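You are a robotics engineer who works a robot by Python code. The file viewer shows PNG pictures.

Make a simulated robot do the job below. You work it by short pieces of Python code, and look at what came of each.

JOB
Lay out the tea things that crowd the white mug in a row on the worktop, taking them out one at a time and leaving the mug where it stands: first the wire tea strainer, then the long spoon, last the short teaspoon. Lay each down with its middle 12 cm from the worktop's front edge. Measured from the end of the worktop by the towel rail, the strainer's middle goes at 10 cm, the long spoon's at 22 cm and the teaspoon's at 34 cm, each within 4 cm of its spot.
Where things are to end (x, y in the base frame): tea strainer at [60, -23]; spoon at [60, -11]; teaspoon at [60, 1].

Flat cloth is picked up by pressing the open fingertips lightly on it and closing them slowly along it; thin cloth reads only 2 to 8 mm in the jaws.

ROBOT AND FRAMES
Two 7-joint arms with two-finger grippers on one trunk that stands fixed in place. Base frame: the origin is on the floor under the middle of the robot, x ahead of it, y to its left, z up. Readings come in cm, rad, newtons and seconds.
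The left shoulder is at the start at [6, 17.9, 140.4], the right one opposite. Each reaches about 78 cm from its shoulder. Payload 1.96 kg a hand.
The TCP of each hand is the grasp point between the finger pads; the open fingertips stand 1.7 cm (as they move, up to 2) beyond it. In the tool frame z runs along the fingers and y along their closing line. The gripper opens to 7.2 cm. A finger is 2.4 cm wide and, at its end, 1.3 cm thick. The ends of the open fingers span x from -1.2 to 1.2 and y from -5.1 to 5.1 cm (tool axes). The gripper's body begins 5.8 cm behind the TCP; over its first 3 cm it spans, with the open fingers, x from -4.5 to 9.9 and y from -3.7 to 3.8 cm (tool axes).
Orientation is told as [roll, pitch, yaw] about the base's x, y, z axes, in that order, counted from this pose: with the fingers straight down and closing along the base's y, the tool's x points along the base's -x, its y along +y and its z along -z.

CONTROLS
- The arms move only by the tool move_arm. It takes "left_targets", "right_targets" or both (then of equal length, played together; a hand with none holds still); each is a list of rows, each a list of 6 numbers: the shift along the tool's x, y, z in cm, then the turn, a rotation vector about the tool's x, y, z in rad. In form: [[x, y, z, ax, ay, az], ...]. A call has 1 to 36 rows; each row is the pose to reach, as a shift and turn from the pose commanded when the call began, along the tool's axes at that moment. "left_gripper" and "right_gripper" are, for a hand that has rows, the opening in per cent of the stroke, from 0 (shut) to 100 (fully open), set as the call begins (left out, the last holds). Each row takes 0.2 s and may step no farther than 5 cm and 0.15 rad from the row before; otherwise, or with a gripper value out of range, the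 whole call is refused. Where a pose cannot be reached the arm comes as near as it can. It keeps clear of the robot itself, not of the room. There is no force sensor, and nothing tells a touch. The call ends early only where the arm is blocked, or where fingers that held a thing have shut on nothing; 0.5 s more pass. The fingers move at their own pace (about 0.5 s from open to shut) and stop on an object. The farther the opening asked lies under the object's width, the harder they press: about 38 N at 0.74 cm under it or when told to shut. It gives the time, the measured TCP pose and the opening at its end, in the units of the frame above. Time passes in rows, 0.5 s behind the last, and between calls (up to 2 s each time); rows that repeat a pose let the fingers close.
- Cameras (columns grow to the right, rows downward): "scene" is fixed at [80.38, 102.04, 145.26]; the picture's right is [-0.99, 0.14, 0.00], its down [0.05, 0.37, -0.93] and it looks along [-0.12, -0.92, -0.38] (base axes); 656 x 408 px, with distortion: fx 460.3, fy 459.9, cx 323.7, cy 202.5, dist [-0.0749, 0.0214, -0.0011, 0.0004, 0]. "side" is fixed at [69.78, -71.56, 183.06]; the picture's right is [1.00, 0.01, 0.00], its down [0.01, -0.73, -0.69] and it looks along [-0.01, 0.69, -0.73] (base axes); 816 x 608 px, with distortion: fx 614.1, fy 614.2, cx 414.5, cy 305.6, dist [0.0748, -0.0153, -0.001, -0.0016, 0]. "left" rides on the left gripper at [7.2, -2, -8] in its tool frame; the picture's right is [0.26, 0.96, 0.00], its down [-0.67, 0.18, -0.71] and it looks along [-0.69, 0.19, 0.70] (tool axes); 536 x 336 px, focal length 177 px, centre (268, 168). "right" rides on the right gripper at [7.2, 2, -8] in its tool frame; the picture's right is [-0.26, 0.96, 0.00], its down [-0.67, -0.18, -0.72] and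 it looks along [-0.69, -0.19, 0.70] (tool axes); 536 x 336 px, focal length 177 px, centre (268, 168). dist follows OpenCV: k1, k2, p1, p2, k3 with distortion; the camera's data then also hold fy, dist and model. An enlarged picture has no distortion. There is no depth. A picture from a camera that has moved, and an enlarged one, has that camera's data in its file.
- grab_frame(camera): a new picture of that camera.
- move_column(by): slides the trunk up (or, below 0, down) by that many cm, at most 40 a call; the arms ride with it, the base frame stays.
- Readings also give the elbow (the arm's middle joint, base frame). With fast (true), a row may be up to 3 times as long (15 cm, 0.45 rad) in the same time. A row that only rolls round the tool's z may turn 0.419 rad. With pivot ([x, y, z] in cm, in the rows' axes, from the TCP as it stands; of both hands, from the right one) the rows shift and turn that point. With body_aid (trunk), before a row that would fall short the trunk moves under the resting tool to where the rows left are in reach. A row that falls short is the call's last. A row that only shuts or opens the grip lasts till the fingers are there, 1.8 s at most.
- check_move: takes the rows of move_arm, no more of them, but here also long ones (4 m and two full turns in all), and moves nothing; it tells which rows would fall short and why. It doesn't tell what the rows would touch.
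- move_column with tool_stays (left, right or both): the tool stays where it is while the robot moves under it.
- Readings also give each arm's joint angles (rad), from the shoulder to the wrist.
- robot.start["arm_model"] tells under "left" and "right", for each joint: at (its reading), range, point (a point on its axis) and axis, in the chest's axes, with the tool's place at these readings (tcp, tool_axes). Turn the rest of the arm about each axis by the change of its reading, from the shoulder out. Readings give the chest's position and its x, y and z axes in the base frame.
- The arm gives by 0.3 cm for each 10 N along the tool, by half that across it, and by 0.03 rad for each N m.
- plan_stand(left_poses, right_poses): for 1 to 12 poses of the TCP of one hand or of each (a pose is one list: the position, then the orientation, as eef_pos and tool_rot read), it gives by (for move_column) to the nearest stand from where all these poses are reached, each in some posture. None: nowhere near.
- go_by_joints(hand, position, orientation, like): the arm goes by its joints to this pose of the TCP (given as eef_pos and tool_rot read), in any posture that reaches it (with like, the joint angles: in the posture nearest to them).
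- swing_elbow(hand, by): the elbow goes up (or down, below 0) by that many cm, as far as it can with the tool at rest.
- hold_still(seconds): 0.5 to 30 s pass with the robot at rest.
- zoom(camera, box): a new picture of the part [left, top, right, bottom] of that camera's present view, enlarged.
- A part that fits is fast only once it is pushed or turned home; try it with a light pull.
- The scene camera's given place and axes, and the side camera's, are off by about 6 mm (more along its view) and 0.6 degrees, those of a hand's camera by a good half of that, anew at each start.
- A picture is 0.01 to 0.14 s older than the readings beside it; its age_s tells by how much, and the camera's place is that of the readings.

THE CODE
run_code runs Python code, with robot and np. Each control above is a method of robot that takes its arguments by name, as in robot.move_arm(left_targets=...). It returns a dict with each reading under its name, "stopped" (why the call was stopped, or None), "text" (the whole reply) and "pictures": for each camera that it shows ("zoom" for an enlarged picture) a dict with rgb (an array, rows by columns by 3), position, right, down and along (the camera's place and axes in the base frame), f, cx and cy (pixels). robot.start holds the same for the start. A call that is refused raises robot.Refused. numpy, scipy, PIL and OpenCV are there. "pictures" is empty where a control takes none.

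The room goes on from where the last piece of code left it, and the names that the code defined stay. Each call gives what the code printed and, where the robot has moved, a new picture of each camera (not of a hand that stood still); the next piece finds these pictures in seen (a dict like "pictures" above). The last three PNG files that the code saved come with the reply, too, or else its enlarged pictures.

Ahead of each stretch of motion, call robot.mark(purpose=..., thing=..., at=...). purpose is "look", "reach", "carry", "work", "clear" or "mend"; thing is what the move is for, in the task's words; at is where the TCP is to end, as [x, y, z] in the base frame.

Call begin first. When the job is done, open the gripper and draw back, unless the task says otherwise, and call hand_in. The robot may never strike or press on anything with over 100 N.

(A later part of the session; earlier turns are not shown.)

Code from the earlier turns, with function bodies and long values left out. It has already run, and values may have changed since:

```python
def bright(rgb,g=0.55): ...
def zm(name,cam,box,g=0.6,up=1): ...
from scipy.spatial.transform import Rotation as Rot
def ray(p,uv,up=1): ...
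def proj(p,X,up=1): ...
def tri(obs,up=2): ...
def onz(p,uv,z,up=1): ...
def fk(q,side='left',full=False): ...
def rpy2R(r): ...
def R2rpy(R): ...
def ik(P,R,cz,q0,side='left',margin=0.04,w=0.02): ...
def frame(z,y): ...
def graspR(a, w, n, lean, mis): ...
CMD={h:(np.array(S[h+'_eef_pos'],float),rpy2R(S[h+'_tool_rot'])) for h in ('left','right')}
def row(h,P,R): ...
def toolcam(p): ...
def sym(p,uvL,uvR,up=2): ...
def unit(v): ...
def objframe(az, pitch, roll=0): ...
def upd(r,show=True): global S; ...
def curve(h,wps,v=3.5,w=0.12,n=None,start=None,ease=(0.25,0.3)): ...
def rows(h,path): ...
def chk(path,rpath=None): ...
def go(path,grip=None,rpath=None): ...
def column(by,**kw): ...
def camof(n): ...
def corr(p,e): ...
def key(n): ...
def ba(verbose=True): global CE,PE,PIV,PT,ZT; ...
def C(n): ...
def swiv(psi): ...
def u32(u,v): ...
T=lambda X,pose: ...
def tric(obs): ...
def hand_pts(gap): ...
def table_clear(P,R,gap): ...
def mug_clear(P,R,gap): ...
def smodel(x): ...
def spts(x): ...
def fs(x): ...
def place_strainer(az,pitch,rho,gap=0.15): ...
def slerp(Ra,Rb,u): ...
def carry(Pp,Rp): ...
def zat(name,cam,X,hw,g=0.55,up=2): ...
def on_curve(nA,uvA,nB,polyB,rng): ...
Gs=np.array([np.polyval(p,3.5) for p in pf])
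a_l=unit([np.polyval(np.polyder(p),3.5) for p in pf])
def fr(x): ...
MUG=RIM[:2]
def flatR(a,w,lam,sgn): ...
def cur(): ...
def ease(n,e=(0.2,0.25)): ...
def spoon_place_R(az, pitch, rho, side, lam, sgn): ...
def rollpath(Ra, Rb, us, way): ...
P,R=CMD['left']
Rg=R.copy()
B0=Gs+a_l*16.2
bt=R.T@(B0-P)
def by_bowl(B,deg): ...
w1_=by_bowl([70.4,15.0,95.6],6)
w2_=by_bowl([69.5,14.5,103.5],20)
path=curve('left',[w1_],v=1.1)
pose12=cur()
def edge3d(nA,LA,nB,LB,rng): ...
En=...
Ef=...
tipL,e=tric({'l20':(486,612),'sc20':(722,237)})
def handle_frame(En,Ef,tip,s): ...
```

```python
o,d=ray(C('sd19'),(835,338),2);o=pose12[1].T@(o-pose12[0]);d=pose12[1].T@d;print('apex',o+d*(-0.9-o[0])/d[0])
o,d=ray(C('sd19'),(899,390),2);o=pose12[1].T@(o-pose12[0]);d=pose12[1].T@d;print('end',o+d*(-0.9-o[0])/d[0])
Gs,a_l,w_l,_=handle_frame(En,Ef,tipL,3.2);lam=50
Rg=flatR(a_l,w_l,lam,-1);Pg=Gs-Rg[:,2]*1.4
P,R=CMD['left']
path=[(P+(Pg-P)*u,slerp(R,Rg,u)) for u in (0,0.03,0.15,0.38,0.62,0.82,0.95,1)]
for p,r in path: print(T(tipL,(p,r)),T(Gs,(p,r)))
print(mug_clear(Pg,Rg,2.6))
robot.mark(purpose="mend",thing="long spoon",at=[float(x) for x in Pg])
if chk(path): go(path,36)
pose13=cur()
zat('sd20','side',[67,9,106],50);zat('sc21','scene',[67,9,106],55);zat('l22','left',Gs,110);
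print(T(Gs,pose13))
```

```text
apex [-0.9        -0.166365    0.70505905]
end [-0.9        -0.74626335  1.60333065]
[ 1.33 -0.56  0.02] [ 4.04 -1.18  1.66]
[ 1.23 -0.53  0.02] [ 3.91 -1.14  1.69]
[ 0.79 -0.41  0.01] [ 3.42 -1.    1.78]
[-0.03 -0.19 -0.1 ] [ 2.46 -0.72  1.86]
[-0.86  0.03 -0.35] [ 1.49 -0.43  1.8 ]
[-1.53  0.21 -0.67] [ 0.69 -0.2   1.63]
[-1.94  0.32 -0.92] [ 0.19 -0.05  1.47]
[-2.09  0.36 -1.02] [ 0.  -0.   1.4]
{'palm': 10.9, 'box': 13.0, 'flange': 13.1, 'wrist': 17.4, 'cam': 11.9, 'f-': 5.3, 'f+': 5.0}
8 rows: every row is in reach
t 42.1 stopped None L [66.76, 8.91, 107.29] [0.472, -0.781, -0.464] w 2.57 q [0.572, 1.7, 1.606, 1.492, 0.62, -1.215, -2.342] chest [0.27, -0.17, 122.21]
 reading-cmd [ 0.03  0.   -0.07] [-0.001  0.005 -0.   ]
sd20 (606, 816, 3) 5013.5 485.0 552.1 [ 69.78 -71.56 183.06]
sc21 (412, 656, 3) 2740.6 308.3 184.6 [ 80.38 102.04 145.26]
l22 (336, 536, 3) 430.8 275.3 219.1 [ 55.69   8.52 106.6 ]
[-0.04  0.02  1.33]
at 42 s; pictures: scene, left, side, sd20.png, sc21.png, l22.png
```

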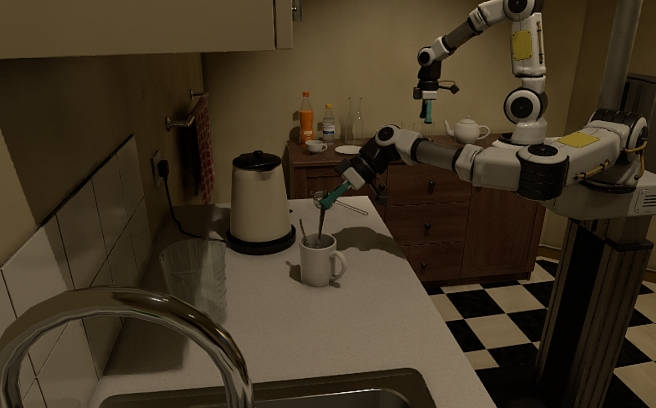

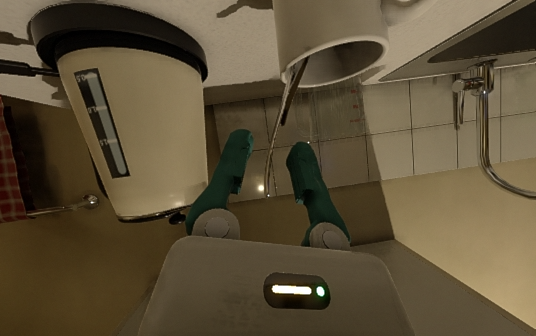

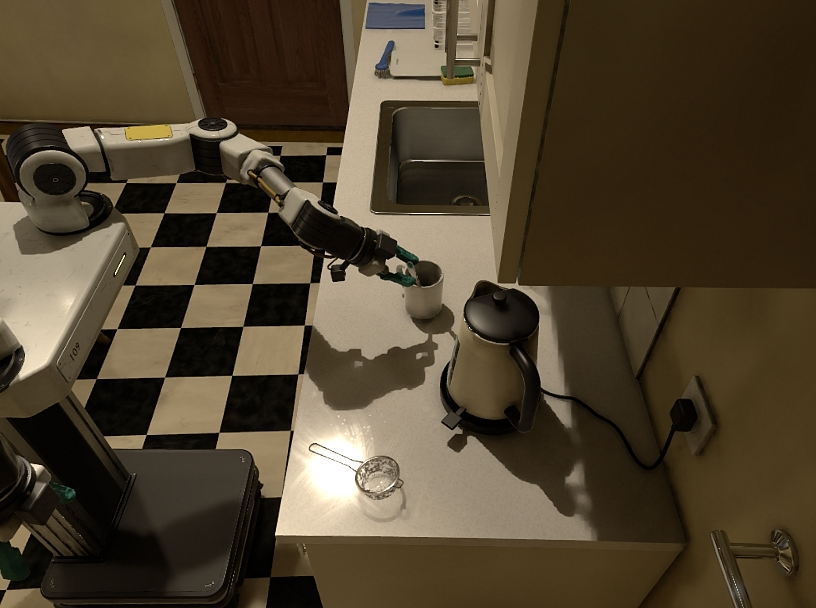

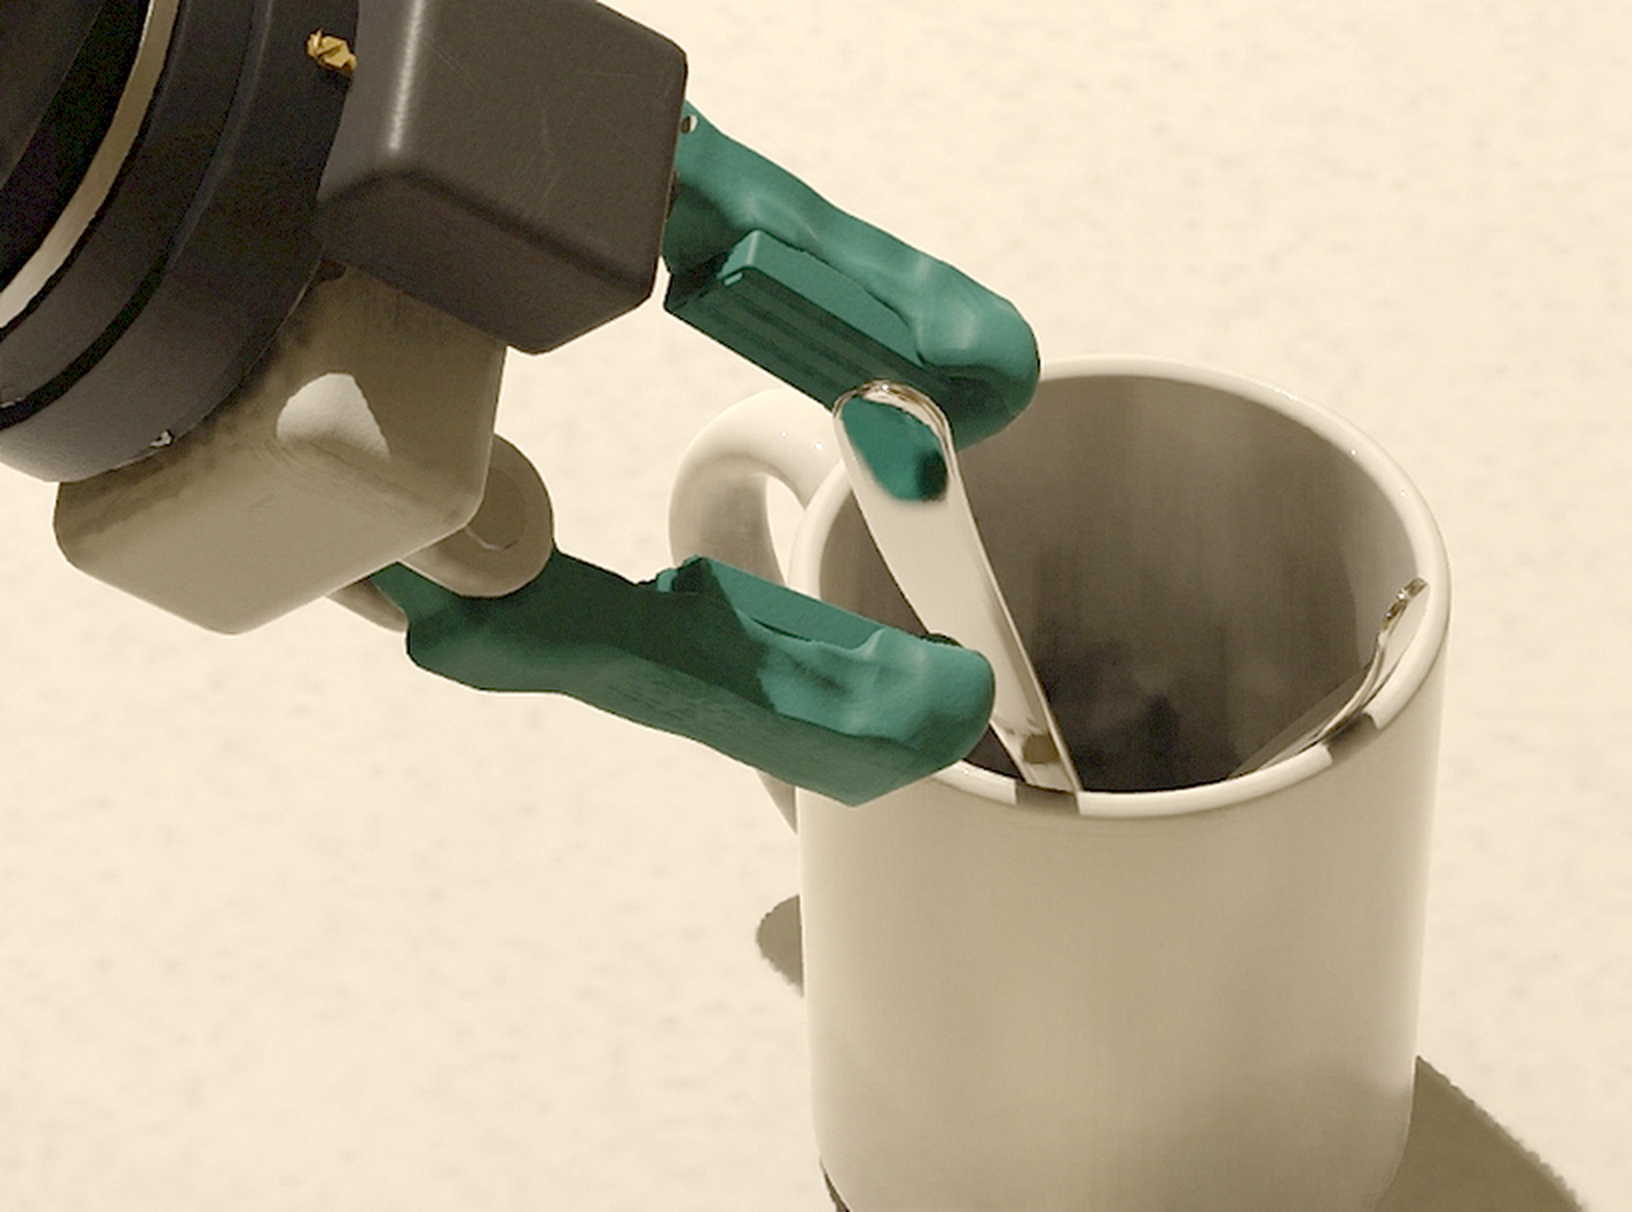

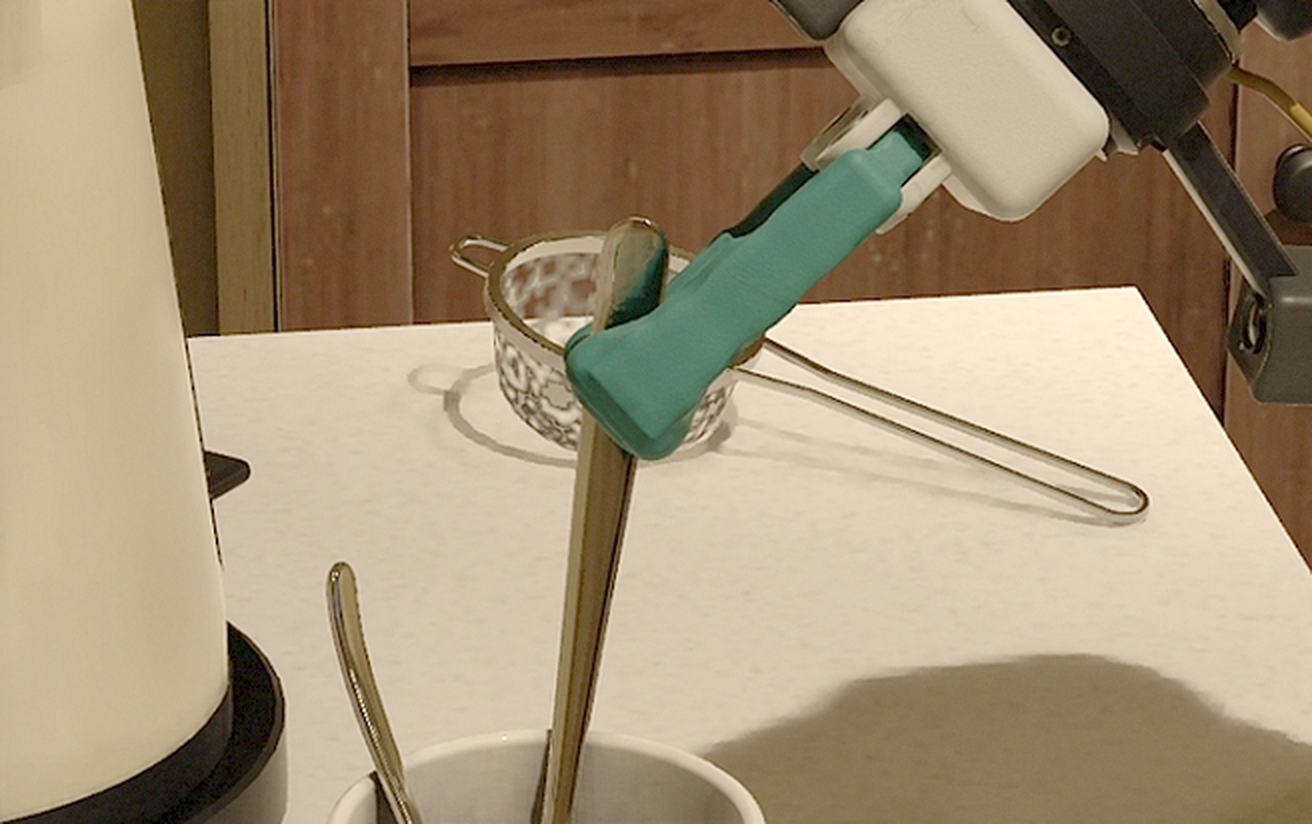

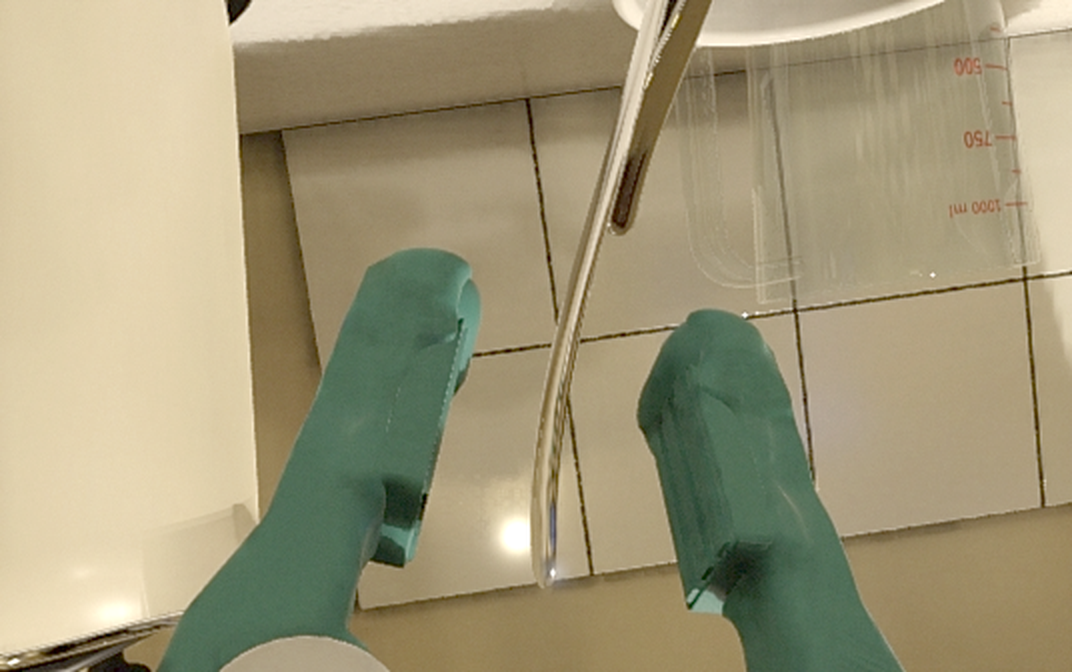

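```python
P,R=CMD['left']
robot.mark(purpose="reach",thing="long spoon",at=[float(x) for x in P])
go([(P+R@[-0.05,0,0.05],R)],0)
pose14=cur()
zat('sd21','side',[67,9,106],50);zat('sc22','scene',[67,9,106],55);zm('l23','left',[215,95,335,205],g=0.45,up=2);
print(T(Gs,pose14))
```

```text
t 43.2 stopped None L [66.79, 8.93, 107.29] [0.474, -0.779, -0.464] w 0.22 q [0.569, 1.698, 1.606, 1.489, 0.62, -1.216, -2.344] chest [0.27, -0.15, 122.21]
 reading-cmd [-0.01  0.03 -0.07] [0.001 0.006 0.001]
sd21 (606, 816, 3) 5013.5 485.0 552.1 [ 69.78 -71.56 183.06]
sc22 (412, 656, 3) 2740.6 308.3 184.6 [ 80.38 102.04 145.26]
l23 (336, 536, 3) 540.4 246.6 223.0 [ 55.72   8.53 106.61]
[-0.03 -0.    1.31]
at 43 s; pictures: scene, left, side, sd21.png, sc22.png, l23.png
```

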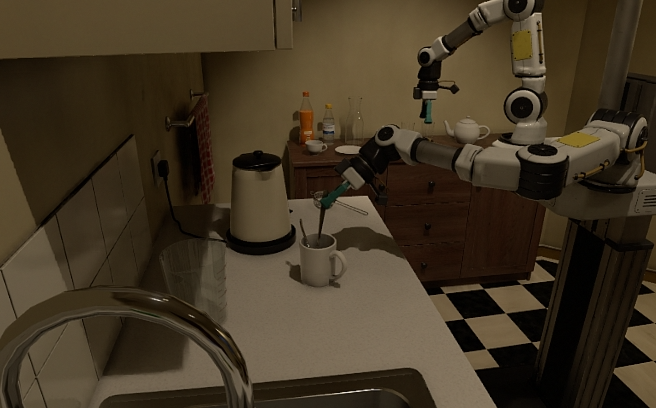

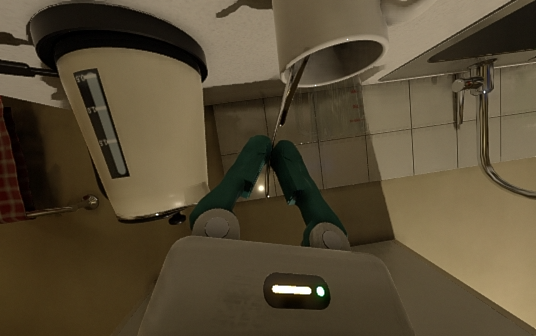

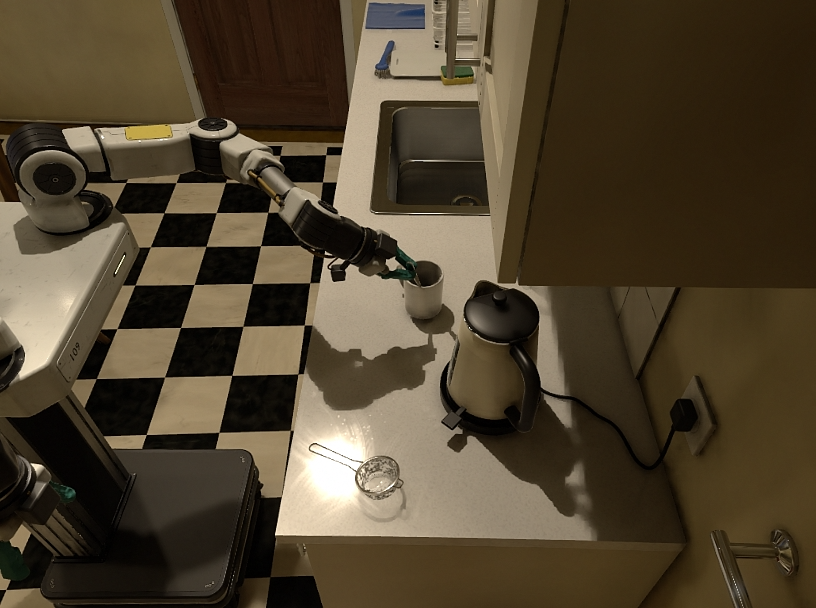

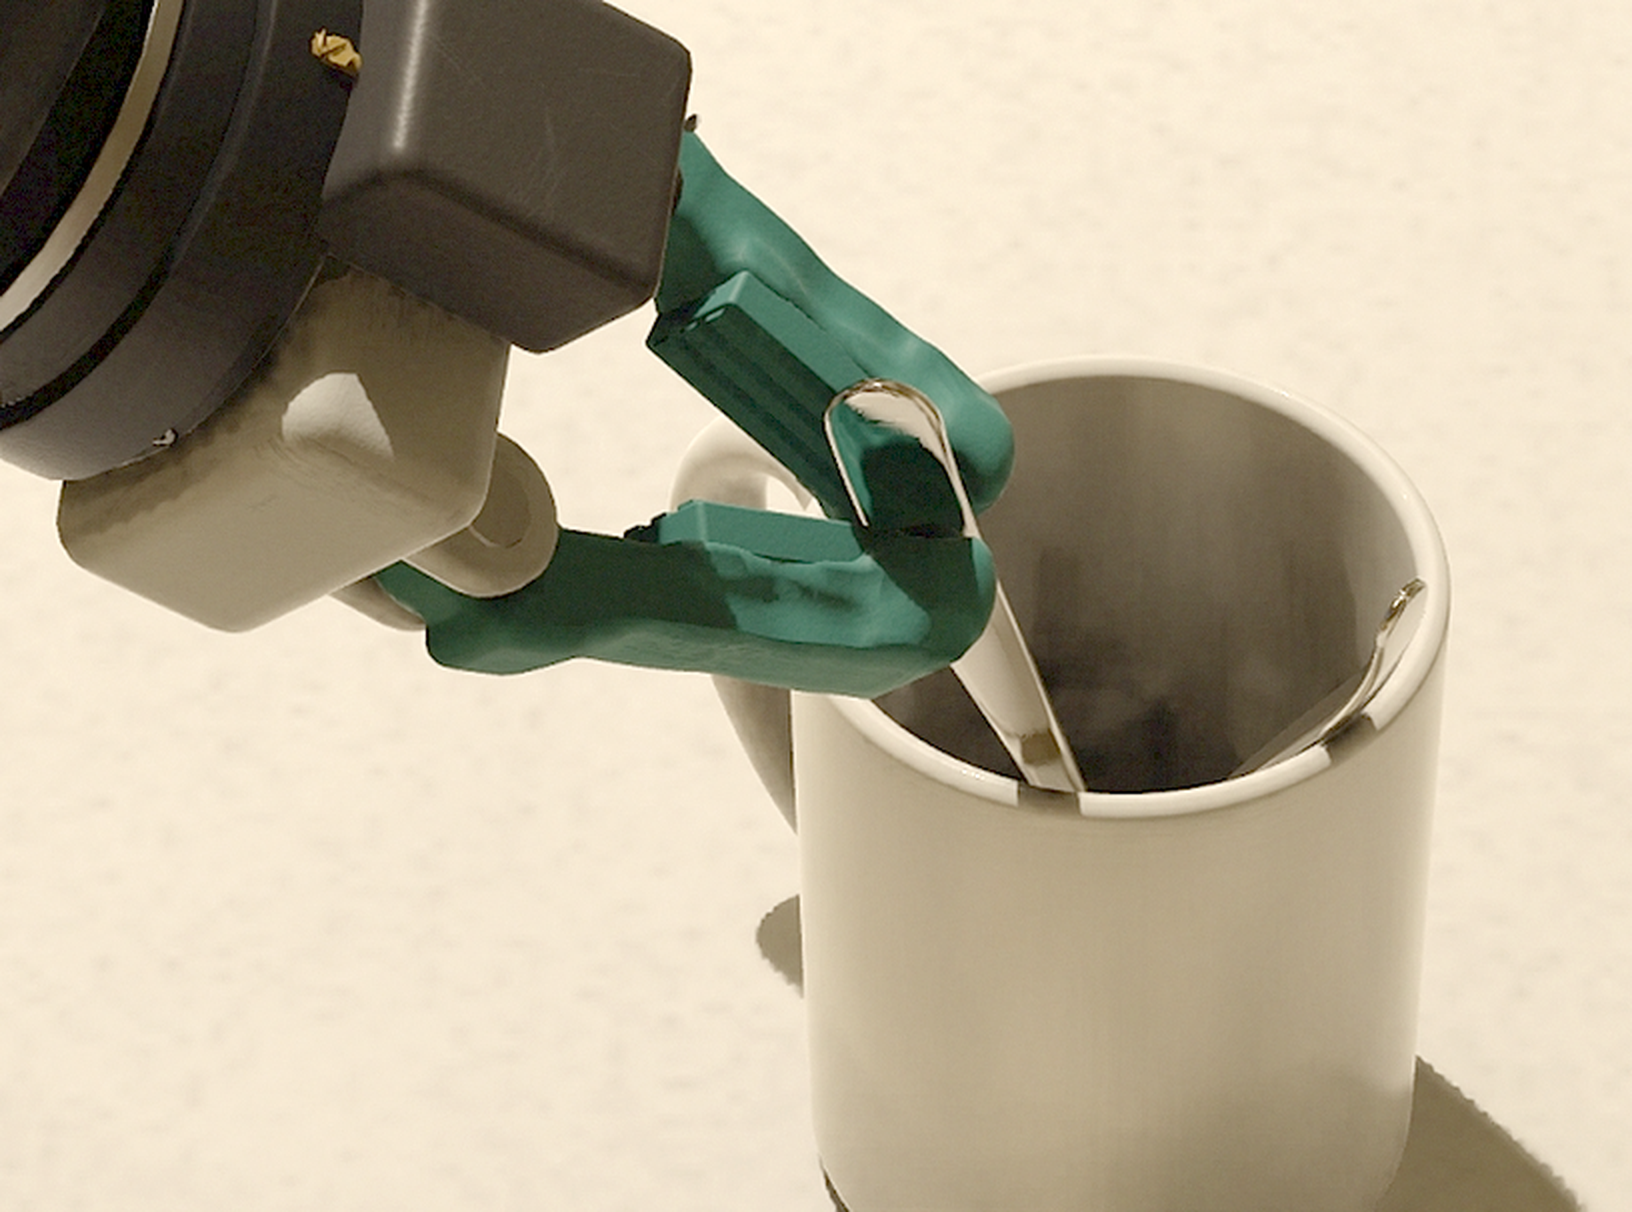

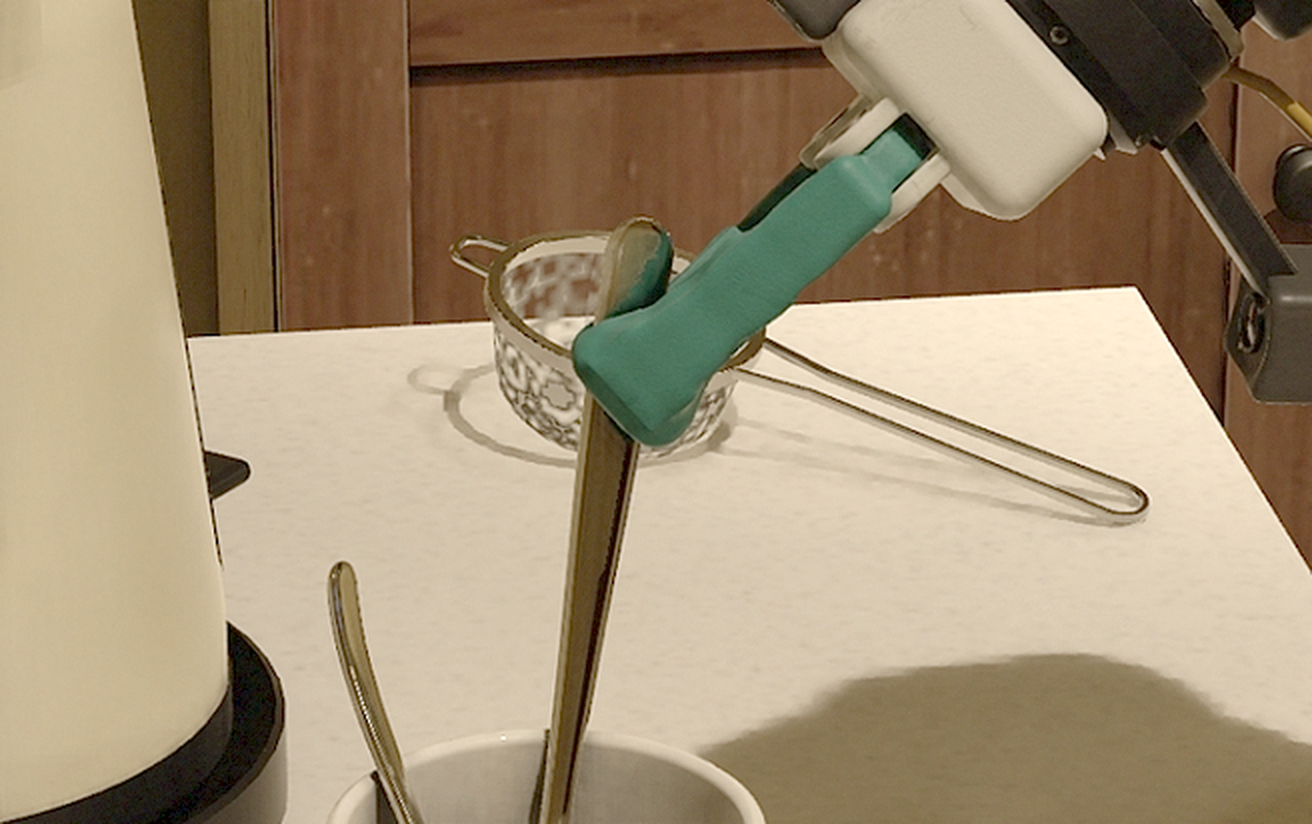

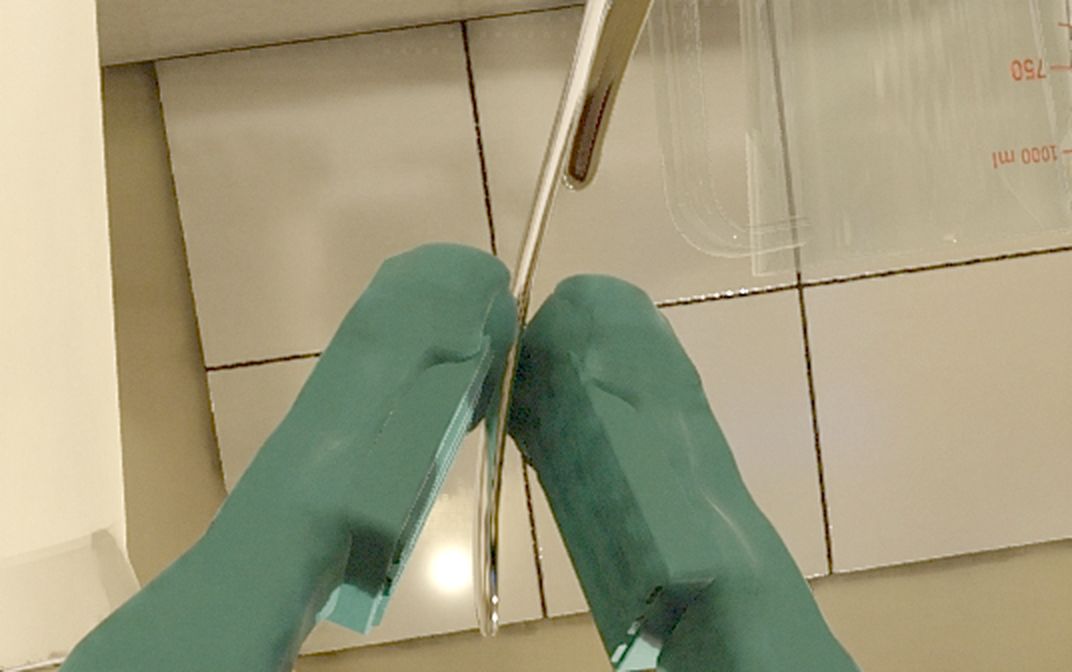

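```python
P,R=CMD['left'];Rg=R.copy()
robot.mark(purpose="carry",thing="long spoon",at=[53.5,-7.2,93.5])
go([(P+np.array([-0.1,0.1,2.2])*u,R) for u in (0.15,0.45,0.8,1)])
pose15=cur()
zat('sd22','side',[67,9,106],50);zat('sc23','scene',[67,9,105],60);zm('l24','left',[215,95,335,205],g=0.45,up=2);
```

```text
t 44.5 stopped None L [66.67, 9.2, 109.51] [0.474, -0.781, -0.464] w 0.22 q [0.576, 1.658, 1.63, 1.504, 0.663, -1.241, -2.36] chest [0.28, -0.16, 122.21]
 reading-cmd [-0.03  0.2  -0.05] [-0.     0.004  0.001]
sd22 (606, 816, 3) 5013.5 485.0 552.1 [ 69.78 -71.56 183.06]
sc23 (412, 656, 3) 2510.7 310.0 161.9 [ 80.38 102.04 145.26]
l24 (336, 536, 3) 540.4 246.6 223.0 [ 55.77   8.56 108.79]
at 45 s; pictures: scene, left, side, sd22.png, sc23.png, l24.png
```

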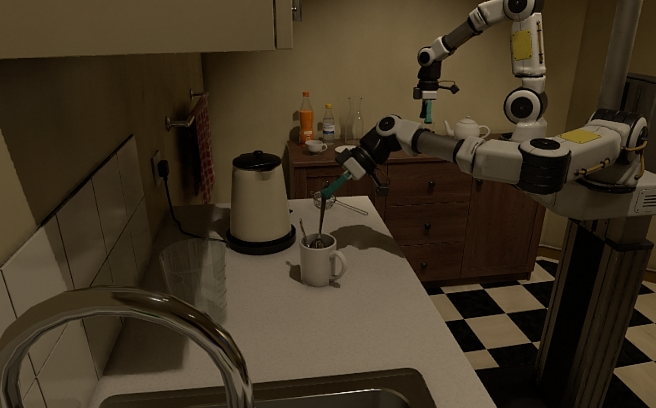

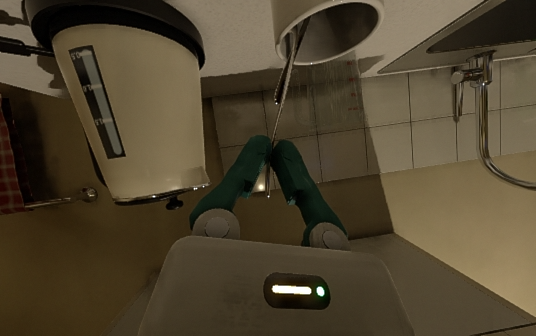

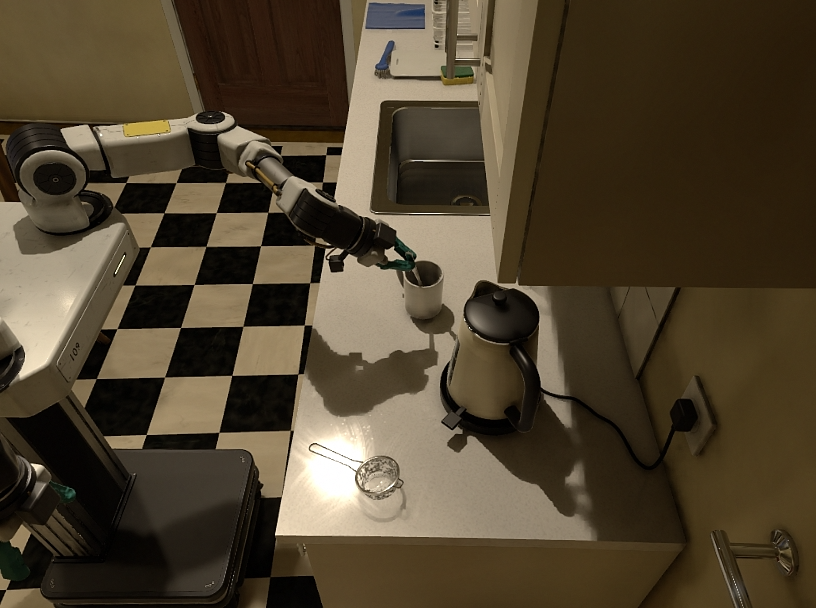

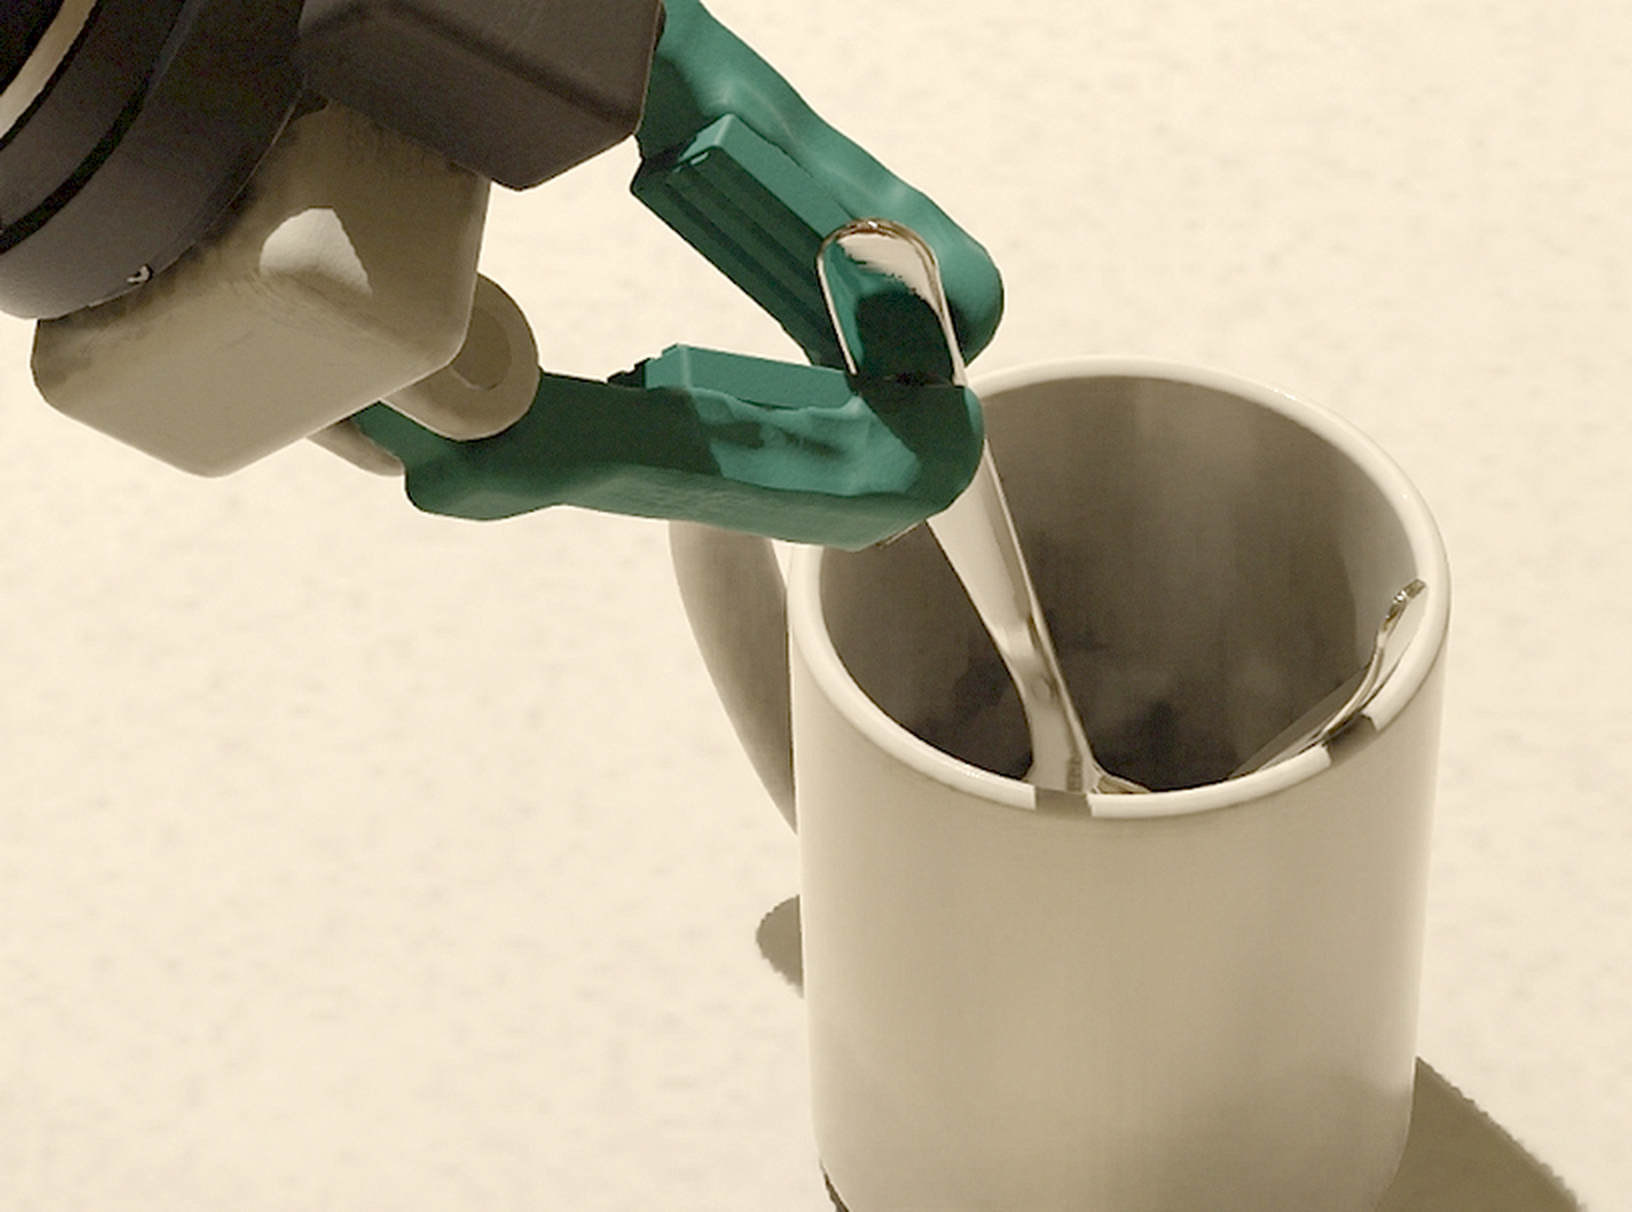

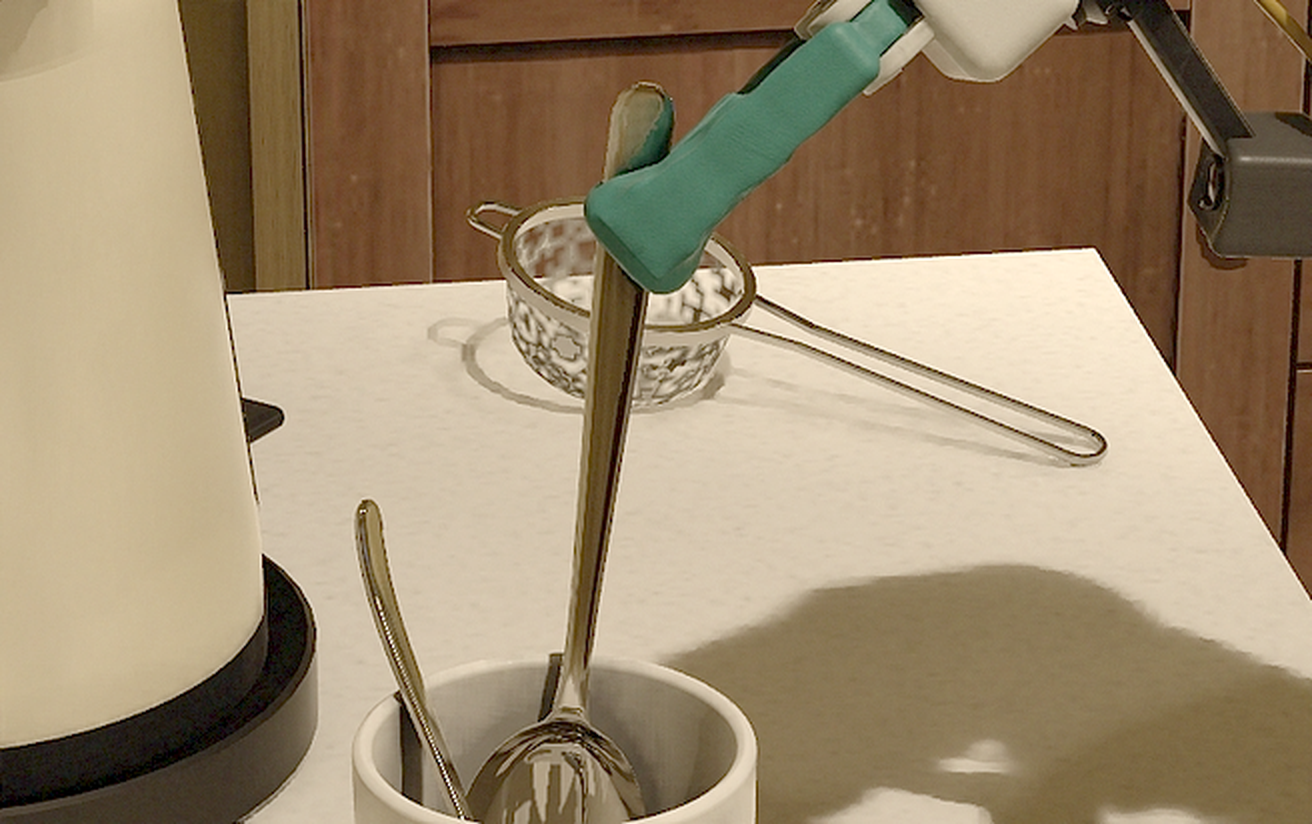

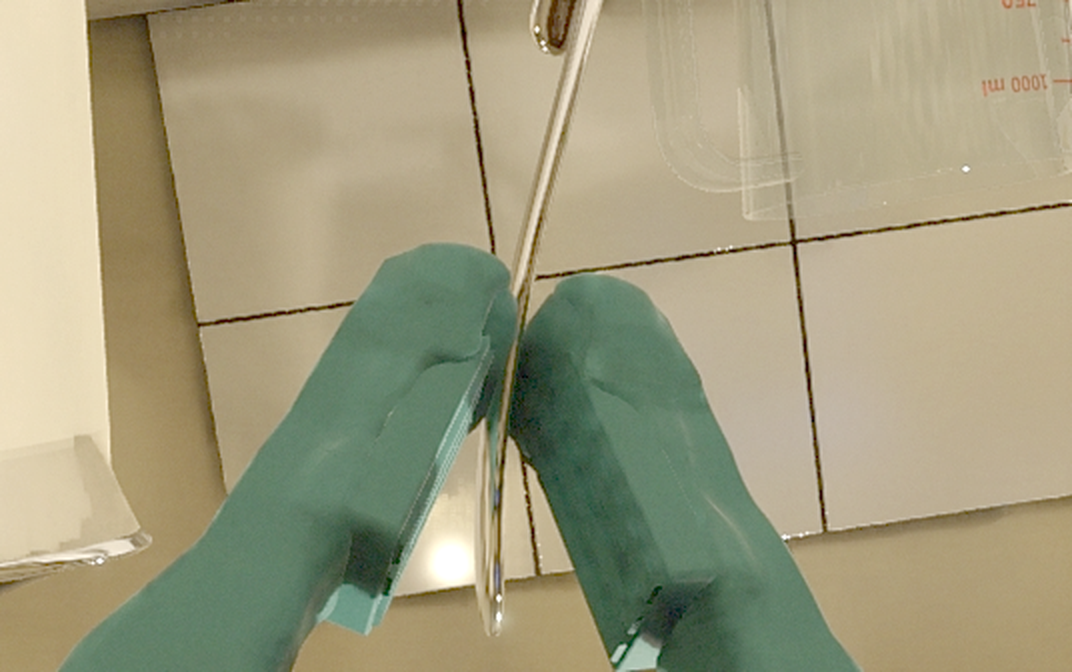

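```python
p=zat('sc24','scene',[70.5,13,99.5],28,g=0.5);zm('l25','left',[262,0,392,82],g=0.4,up=2);
```

```text
sc24 (412, 656, 3) 5376.8 453.2 -251.1 [ 80.38 102.04 145.26]
l25 (336, 536, 3) 724.9 26.2 688.4 [ 55.77   8.56 108.79]
at 45 s; pictures: sc24.png, l25.png
```

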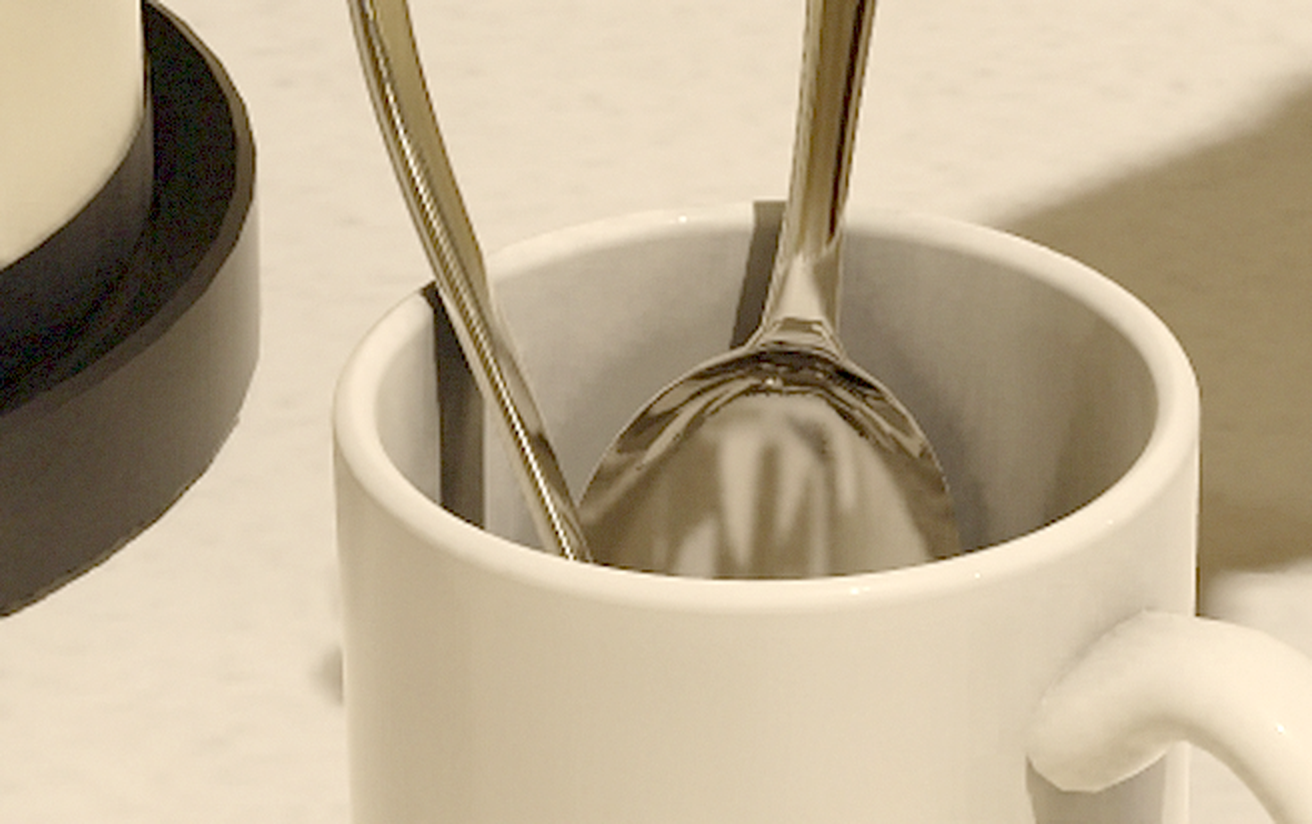

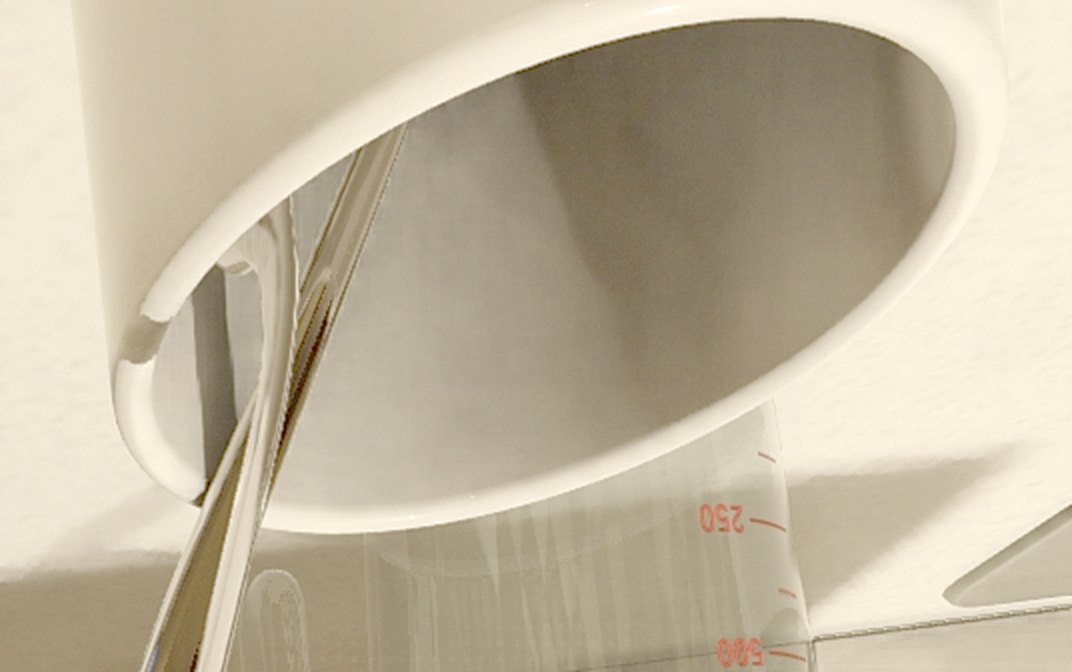

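```python
J,e=tric({'l25':(272,235),'sc24':(795,345),'sd22':(1062,785)});print('junction',J,e)
for uv in [(222,660),(245,520),(272,400),(280,300)]: print(on_curve('l25',uv,'sc24',[(841,0),(822,150),(810,260),(795,345)],(8,25))[0].round(2))
TS=np.array([on_curve('l25',uv,'sc24',[(378,0),(398,100),(430,200),(465,285),(513,400),(570,555),(620,690)],(10,30))[0] for uv in [(170,665),(225,520),(285,380),(335,250),(385,135)]]);print(TS.round(2))
# bowl edges: assume they lie in the plane through the junction spanned by the handle's axis and width
aa=unit([0.19,0.22,-0.96]);nn=np.cross(aa,w_l)
BE=[]
for uv in [(660,395),(600,465),(580,520),(575,600),(880,390),(935,460),(958,545)]:
    o,d=ray(C('sc24'),uv,2);X=o+d*((J-o)@nn)/(d@nn);BE.append(X);print(X.round(2),np.linalg.norm(X[:2]-MUG).round(2))
```

```text
junction [69.30289738 12.41677133 99.69682845] [0.08, 0.02, 0.09]
[ 68.74  11.43 103.61]
[ 68.87  11.82 102.39]
[ 69.07  12.24 101.29]
[ 69.23  12.46 100.36]
[[ 72.95  11.74 102.11]
 [ 72.5   12.49 100.76]
 [ 72.03  13.22  99.58]
 [ 71.67  13.82  98.52]
 [ 71.36  14.38  97.64]]
[70.6  12.36 99.24] 2.76
[71.19 12.45 98.59] 2.88
[71.4  12.56 98.07] 2.88
[71.48 12.74 97.32] 2.77
[68.54 12.62 99.28] 2.79
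[68.05 12.85 98.62] 2.89
[67.86 13.08 97.82] 2.85
at 45 s; pictures: none, as the robot has not moved
```

```python
P,R=CMD['left']
path=curve('left',[(P+[-0.6,0.4,1.6],R),(P+[-0.8,0.6,5.0],R),(P+[-1.0,0.5,9.3],R)],v=1.3)
if chk(path): go(path)
pose16=cur()
zat('sd23','side',[68,12,109],70);zat('sc25','scene',[68,12,109],85);zm('l26','left',[160,0,400,205],g=0.45,up=2);
```

```text
10 rows: every row is in reach
t 47.0 stopped None L [65.78, 9.66, 118.91] [0.473, -0.782, -0.46] w 0.22 q [0.586, 1.522, 1.782, 1.518, 0.82, -1.363, -2.466] chest [0.22, -0.05, 122.04]
 reading-cmd [0.08 0.16 0.05] [-0.001  0.003  0.005]
sd23 (606, 816, 3) 3583.1 433.7 620.3 [ 69.78 -71.56 183.06]
sc25 (412, 656, 3) 1769.8 326.9 219.2 [ 80.38 102.04 145.26]
l26 (336, 536, 3) 290.0 248.3 275.4 [ 54.83   9.12 118.1 ]
at 47 s; pictures: scene, left, side, sd23.png, sc25.png, l26.png
```

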